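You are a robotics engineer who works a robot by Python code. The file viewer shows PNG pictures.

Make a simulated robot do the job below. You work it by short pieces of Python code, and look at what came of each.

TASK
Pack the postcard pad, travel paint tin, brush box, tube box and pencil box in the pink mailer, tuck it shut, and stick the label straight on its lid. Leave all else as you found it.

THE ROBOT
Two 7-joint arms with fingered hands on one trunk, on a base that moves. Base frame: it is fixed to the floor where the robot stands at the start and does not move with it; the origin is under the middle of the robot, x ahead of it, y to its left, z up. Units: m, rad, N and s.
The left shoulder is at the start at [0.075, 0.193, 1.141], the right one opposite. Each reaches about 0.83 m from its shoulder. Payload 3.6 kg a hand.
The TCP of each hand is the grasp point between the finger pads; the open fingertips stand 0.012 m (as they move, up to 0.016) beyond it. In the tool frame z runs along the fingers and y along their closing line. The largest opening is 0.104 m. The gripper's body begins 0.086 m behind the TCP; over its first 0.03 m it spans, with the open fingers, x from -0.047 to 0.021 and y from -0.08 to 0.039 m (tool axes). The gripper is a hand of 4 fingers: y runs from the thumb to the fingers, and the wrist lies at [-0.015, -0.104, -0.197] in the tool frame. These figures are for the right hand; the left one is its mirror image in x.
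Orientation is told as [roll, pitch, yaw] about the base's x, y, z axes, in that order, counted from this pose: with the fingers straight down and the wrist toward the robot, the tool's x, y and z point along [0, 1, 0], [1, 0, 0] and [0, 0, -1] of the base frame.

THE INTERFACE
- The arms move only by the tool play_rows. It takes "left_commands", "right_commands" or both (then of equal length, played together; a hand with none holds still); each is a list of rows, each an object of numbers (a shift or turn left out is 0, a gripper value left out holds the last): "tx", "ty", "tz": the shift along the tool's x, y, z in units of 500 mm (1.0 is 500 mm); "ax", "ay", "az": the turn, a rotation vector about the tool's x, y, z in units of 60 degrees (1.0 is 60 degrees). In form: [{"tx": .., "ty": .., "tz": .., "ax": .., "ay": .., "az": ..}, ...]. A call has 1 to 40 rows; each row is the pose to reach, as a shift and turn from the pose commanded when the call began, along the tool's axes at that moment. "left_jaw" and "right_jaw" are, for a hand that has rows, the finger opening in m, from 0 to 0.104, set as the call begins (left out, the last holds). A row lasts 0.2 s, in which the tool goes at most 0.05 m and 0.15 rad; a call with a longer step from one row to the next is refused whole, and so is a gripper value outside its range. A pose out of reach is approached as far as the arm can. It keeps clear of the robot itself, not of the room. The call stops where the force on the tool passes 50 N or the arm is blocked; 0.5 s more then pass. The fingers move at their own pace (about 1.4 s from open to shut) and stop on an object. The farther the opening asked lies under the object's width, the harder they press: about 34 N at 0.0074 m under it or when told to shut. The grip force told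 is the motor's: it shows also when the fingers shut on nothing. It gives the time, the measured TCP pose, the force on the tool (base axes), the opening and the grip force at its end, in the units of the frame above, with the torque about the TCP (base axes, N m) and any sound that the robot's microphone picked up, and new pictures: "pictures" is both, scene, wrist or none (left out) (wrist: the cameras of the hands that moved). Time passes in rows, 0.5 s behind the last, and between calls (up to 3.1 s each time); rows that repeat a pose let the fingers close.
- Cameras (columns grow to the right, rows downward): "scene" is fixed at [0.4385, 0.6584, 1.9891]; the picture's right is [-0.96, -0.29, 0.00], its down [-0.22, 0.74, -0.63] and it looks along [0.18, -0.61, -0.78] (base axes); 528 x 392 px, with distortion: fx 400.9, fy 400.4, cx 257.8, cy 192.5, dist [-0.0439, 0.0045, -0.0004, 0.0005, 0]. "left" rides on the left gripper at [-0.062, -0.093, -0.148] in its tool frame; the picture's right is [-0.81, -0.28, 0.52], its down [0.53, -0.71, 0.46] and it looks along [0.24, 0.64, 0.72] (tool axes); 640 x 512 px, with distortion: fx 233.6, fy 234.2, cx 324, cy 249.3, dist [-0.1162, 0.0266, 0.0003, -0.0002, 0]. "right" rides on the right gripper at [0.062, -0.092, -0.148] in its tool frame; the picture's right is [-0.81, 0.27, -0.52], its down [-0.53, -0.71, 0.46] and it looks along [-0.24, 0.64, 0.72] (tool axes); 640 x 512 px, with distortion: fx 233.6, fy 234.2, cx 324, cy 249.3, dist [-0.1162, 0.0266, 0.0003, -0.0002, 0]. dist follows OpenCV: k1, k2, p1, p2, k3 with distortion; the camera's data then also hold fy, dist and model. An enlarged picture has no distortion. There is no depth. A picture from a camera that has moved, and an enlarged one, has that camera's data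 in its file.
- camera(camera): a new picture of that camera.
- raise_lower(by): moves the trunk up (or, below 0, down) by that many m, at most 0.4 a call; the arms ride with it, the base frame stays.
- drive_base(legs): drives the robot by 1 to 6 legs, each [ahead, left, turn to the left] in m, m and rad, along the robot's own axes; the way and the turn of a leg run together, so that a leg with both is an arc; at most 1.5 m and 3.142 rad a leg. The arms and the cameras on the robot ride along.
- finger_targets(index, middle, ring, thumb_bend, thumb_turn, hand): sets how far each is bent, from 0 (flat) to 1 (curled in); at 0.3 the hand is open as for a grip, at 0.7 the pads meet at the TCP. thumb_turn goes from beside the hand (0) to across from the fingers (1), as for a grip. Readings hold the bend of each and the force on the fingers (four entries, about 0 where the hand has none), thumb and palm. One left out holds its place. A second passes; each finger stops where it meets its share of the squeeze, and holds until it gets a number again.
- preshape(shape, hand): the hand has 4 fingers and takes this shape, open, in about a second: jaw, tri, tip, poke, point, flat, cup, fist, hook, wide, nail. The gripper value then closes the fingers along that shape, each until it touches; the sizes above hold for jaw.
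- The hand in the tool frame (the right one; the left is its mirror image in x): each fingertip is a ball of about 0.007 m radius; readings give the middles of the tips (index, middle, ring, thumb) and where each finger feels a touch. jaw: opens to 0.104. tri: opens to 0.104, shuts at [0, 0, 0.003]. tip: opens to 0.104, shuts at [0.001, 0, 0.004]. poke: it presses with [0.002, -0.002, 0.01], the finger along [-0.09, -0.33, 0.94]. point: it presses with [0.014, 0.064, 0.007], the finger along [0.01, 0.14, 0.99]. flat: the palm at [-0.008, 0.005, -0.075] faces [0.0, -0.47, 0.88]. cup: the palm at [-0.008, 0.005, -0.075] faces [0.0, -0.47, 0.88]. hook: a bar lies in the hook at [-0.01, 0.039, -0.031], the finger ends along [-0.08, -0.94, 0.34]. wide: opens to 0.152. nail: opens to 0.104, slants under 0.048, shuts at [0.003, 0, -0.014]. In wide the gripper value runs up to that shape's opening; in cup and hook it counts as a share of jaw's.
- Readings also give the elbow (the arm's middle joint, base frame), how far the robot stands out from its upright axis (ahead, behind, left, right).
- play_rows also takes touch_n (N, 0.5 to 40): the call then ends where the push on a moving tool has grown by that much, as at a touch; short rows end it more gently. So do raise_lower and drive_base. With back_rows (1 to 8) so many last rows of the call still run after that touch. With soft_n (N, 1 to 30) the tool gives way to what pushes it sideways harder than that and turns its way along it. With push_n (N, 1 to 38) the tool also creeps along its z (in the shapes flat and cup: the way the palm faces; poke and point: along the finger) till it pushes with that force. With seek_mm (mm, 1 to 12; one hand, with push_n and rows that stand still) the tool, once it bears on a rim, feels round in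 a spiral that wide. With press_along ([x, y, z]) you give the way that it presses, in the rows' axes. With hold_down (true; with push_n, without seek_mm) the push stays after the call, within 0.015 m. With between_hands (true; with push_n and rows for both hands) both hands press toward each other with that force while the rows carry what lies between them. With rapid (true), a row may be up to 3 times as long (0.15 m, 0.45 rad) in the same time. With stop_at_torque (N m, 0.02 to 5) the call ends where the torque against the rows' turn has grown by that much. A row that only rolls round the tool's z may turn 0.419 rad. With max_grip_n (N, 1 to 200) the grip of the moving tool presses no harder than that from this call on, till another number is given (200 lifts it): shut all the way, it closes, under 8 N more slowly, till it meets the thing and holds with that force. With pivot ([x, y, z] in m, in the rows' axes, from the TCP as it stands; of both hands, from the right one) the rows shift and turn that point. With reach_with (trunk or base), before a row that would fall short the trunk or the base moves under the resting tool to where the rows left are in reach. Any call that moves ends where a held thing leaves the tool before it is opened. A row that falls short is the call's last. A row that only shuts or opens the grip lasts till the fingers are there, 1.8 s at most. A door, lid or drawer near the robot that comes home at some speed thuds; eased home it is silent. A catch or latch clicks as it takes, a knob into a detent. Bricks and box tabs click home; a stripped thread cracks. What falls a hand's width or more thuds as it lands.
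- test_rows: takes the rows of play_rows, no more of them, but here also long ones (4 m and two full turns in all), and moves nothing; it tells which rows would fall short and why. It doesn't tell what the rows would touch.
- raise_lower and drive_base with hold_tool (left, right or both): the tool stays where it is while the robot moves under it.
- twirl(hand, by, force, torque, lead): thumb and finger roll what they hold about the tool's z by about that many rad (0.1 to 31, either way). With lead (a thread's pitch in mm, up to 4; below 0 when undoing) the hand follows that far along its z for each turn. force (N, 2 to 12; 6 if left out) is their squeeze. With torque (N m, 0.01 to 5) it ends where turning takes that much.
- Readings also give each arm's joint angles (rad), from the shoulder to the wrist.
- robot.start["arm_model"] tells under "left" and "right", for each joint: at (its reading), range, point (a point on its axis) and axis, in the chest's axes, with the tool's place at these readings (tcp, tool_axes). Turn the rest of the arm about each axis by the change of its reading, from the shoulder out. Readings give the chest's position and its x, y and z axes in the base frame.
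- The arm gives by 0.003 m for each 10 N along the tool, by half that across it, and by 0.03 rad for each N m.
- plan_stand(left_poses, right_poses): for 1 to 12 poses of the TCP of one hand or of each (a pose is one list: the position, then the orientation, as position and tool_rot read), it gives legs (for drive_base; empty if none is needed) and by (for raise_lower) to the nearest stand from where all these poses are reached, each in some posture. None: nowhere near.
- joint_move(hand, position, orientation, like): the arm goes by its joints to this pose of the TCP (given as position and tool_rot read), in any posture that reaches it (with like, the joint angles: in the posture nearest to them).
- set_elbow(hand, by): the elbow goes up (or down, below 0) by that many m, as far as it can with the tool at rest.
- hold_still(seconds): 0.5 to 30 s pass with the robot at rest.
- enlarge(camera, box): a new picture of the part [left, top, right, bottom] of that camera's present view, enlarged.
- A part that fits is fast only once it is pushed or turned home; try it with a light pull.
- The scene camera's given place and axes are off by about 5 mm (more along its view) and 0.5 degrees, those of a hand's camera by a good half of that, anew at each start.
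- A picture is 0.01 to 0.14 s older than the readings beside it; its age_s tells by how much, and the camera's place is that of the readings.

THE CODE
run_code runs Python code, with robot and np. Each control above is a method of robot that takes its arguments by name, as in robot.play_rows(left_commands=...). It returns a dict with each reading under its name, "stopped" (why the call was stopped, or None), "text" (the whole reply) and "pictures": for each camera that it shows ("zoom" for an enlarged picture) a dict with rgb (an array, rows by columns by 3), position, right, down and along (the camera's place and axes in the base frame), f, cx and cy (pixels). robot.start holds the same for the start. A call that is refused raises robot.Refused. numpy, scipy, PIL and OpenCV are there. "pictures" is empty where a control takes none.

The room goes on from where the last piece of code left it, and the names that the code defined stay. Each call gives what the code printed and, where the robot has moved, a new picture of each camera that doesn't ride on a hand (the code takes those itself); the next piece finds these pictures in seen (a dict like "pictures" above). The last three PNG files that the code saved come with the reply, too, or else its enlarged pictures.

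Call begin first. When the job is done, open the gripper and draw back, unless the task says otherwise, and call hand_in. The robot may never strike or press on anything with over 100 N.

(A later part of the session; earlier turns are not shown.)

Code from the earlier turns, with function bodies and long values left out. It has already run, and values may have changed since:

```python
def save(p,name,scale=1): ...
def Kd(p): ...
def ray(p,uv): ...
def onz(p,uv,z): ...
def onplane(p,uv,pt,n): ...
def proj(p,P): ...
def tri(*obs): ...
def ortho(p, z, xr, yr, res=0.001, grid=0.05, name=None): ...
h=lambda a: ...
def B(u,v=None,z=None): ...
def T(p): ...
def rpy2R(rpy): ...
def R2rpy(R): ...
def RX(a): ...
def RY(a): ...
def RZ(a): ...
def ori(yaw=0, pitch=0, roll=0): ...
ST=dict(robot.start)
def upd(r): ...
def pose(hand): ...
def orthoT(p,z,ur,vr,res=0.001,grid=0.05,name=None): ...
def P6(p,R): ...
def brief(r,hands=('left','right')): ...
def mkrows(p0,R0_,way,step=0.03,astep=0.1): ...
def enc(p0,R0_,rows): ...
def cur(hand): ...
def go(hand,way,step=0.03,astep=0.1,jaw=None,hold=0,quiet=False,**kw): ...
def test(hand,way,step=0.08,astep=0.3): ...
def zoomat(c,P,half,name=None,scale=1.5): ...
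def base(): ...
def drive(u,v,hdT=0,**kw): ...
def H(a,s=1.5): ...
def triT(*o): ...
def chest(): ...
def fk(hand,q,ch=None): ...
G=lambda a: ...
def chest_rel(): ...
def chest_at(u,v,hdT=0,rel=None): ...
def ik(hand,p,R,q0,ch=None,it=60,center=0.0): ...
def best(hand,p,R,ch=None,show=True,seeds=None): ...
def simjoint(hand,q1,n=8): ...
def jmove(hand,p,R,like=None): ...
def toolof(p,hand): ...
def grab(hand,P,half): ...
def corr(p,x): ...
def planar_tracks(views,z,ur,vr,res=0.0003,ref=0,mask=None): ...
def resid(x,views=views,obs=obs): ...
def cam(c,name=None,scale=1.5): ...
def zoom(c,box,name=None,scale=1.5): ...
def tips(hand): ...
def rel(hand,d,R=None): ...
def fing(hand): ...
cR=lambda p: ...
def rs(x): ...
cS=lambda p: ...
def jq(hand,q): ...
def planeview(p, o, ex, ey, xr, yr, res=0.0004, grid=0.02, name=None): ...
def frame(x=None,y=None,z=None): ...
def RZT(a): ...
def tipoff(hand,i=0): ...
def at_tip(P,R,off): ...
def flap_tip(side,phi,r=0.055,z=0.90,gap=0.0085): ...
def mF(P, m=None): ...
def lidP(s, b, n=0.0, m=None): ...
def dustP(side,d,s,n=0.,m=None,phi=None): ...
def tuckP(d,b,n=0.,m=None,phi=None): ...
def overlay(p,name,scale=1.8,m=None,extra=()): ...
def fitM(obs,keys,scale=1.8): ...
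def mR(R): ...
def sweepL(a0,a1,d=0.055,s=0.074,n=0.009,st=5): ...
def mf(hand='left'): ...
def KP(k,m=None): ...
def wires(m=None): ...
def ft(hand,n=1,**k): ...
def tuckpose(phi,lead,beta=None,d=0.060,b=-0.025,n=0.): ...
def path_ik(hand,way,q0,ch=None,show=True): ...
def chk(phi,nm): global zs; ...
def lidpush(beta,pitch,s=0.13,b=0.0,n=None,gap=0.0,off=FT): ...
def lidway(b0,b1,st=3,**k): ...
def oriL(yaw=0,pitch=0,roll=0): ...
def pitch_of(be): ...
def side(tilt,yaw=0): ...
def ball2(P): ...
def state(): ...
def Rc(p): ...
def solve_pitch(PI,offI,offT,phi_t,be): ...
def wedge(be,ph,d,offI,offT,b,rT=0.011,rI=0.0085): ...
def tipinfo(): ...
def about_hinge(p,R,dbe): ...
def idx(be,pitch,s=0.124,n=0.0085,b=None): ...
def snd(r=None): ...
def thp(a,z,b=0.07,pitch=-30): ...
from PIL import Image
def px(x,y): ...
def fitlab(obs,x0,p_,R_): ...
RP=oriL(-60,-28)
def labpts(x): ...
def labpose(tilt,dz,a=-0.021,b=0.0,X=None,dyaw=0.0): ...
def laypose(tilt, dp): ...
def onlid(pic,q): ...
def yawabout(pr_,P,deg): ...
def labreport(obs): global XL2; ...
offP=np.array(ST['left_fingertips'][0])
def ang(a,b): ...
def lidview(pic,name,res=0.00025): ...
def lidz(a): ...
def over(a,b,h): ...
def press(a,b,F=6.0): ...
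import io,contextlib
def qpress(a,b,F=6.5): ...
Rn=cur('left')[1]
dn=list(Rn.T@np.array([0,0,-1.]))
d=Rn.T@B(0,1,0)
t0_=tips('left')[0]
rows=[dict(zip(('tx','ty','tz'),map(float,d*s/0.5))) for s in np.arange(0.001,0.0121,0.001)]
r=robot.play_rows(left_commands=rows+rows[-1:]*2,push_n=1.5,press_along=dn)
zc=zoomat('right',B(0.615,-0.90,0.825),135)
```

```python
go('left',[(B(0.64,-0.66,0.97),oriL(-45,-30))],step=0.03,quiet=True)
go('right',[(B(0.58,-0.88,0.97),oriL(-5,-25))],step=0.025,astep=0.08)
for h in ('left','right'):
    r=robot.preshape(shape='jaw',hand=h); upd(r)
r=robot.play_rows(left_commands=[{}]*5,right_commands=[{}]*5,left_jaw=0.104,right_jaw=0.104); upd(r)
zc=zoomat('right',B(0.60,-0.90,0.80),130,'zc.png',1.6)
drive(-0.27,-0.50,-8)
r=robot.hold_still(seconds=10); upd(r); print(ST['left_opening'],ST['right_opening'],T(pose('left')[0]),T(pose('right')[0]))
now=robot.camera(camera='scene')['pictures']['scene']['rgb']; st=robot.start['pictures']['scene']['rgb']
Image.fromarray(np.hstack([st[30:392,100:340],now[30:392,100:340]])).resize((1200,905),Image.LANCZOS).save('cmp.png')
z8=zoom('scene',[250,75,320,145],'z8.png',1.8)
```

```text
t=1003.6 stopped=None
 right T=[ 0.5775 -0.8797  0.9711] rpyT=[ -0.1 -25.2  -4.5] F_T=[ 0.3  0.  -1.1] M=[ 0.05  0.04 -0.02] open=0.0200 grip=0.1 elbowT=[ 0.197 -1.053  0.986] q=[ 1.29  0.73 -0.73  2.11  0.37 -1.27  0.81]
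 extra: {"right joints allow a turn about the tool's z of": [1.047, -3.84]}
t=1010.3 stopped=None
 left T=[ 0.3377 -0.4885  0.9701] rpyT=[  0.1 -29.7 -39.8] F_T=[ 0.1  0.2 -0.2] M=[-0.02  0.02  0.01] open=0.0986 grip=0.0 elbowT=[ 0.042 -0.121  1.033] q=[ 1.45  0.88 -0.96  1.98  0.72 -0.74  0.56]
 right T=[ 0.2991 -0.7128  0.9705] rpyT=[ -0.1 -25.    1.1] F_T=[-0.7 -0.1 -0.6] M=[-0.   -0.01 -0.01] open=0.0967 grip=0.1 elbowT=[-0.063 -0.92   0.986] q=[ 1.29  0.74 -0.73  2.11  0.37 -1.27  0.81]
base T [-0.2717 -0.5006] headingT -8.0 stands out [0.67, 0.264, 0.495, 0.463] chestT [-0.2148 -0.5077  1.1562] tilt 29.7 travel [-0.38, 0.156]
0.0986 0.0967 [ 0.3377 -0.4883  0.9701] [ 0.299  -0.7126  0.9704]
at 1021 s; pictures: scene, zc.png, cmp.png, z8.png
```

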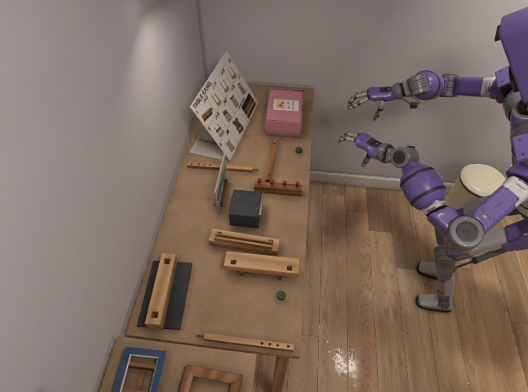

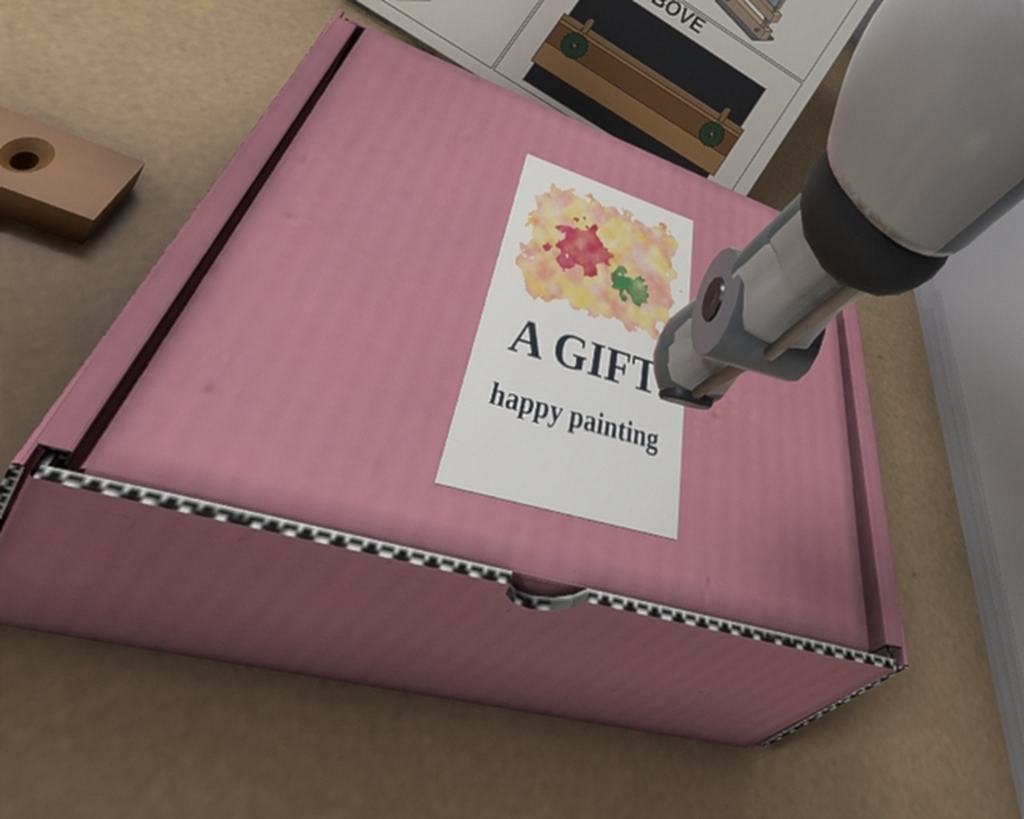

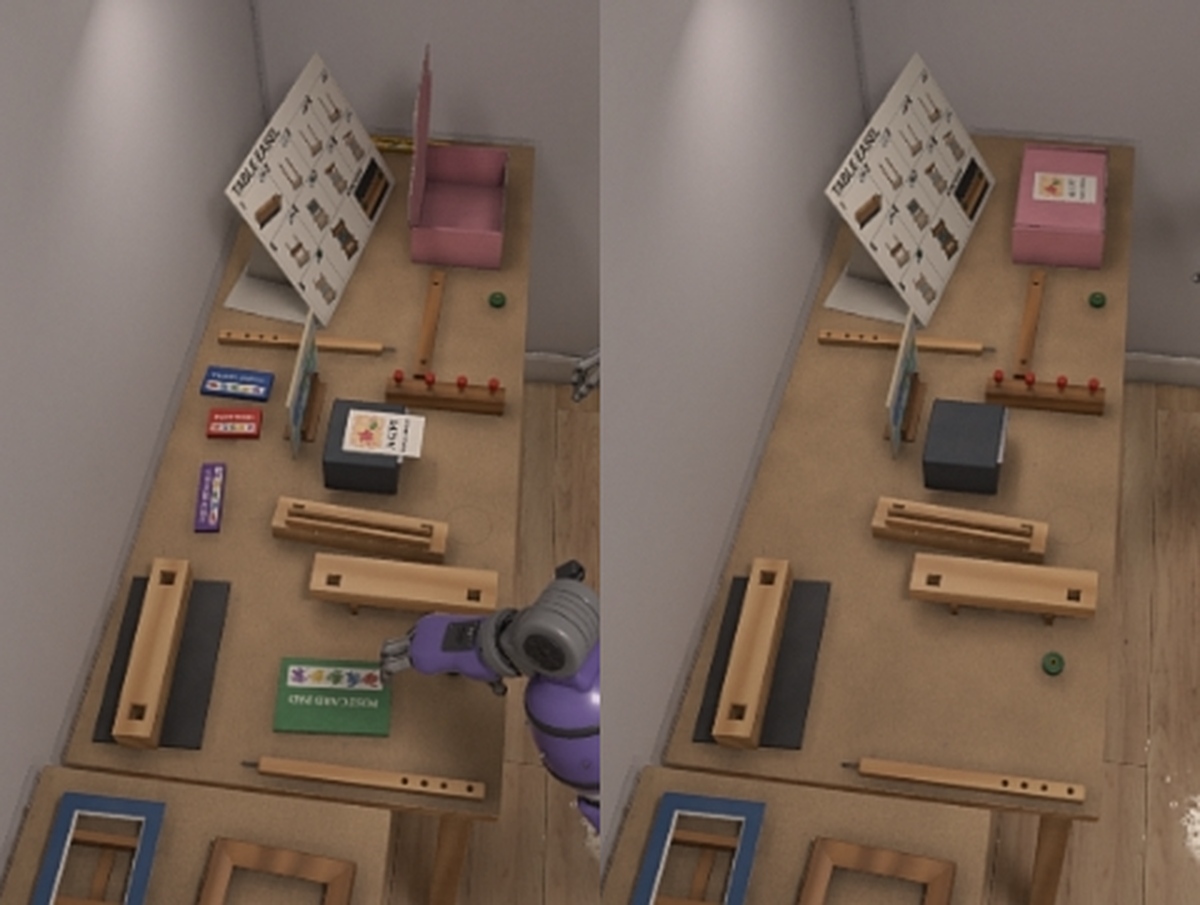

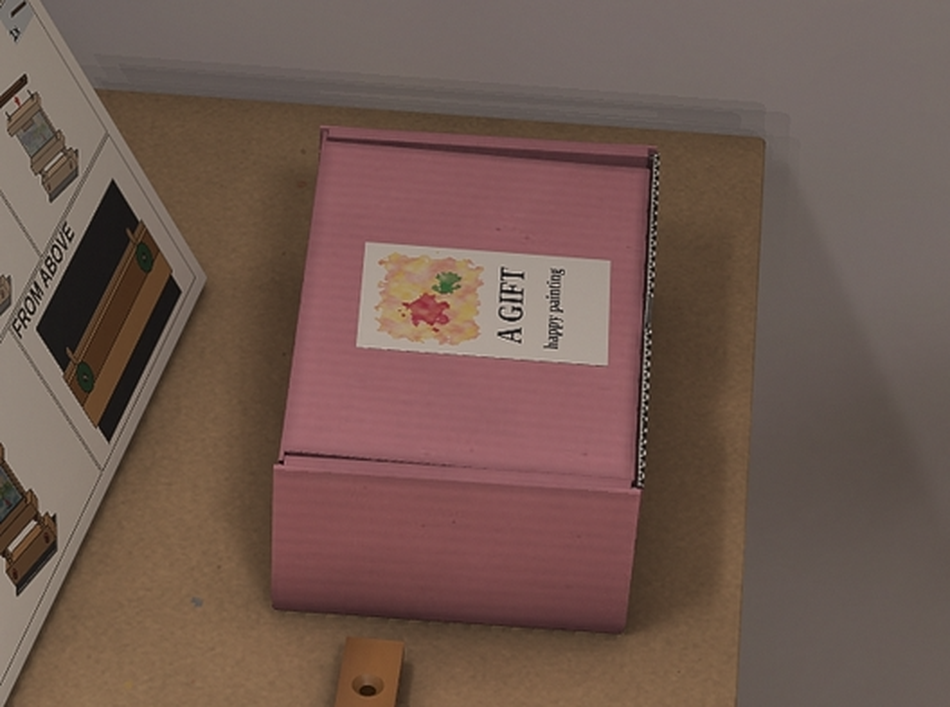

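Request:
hand_in()

```text
Handed in.
```

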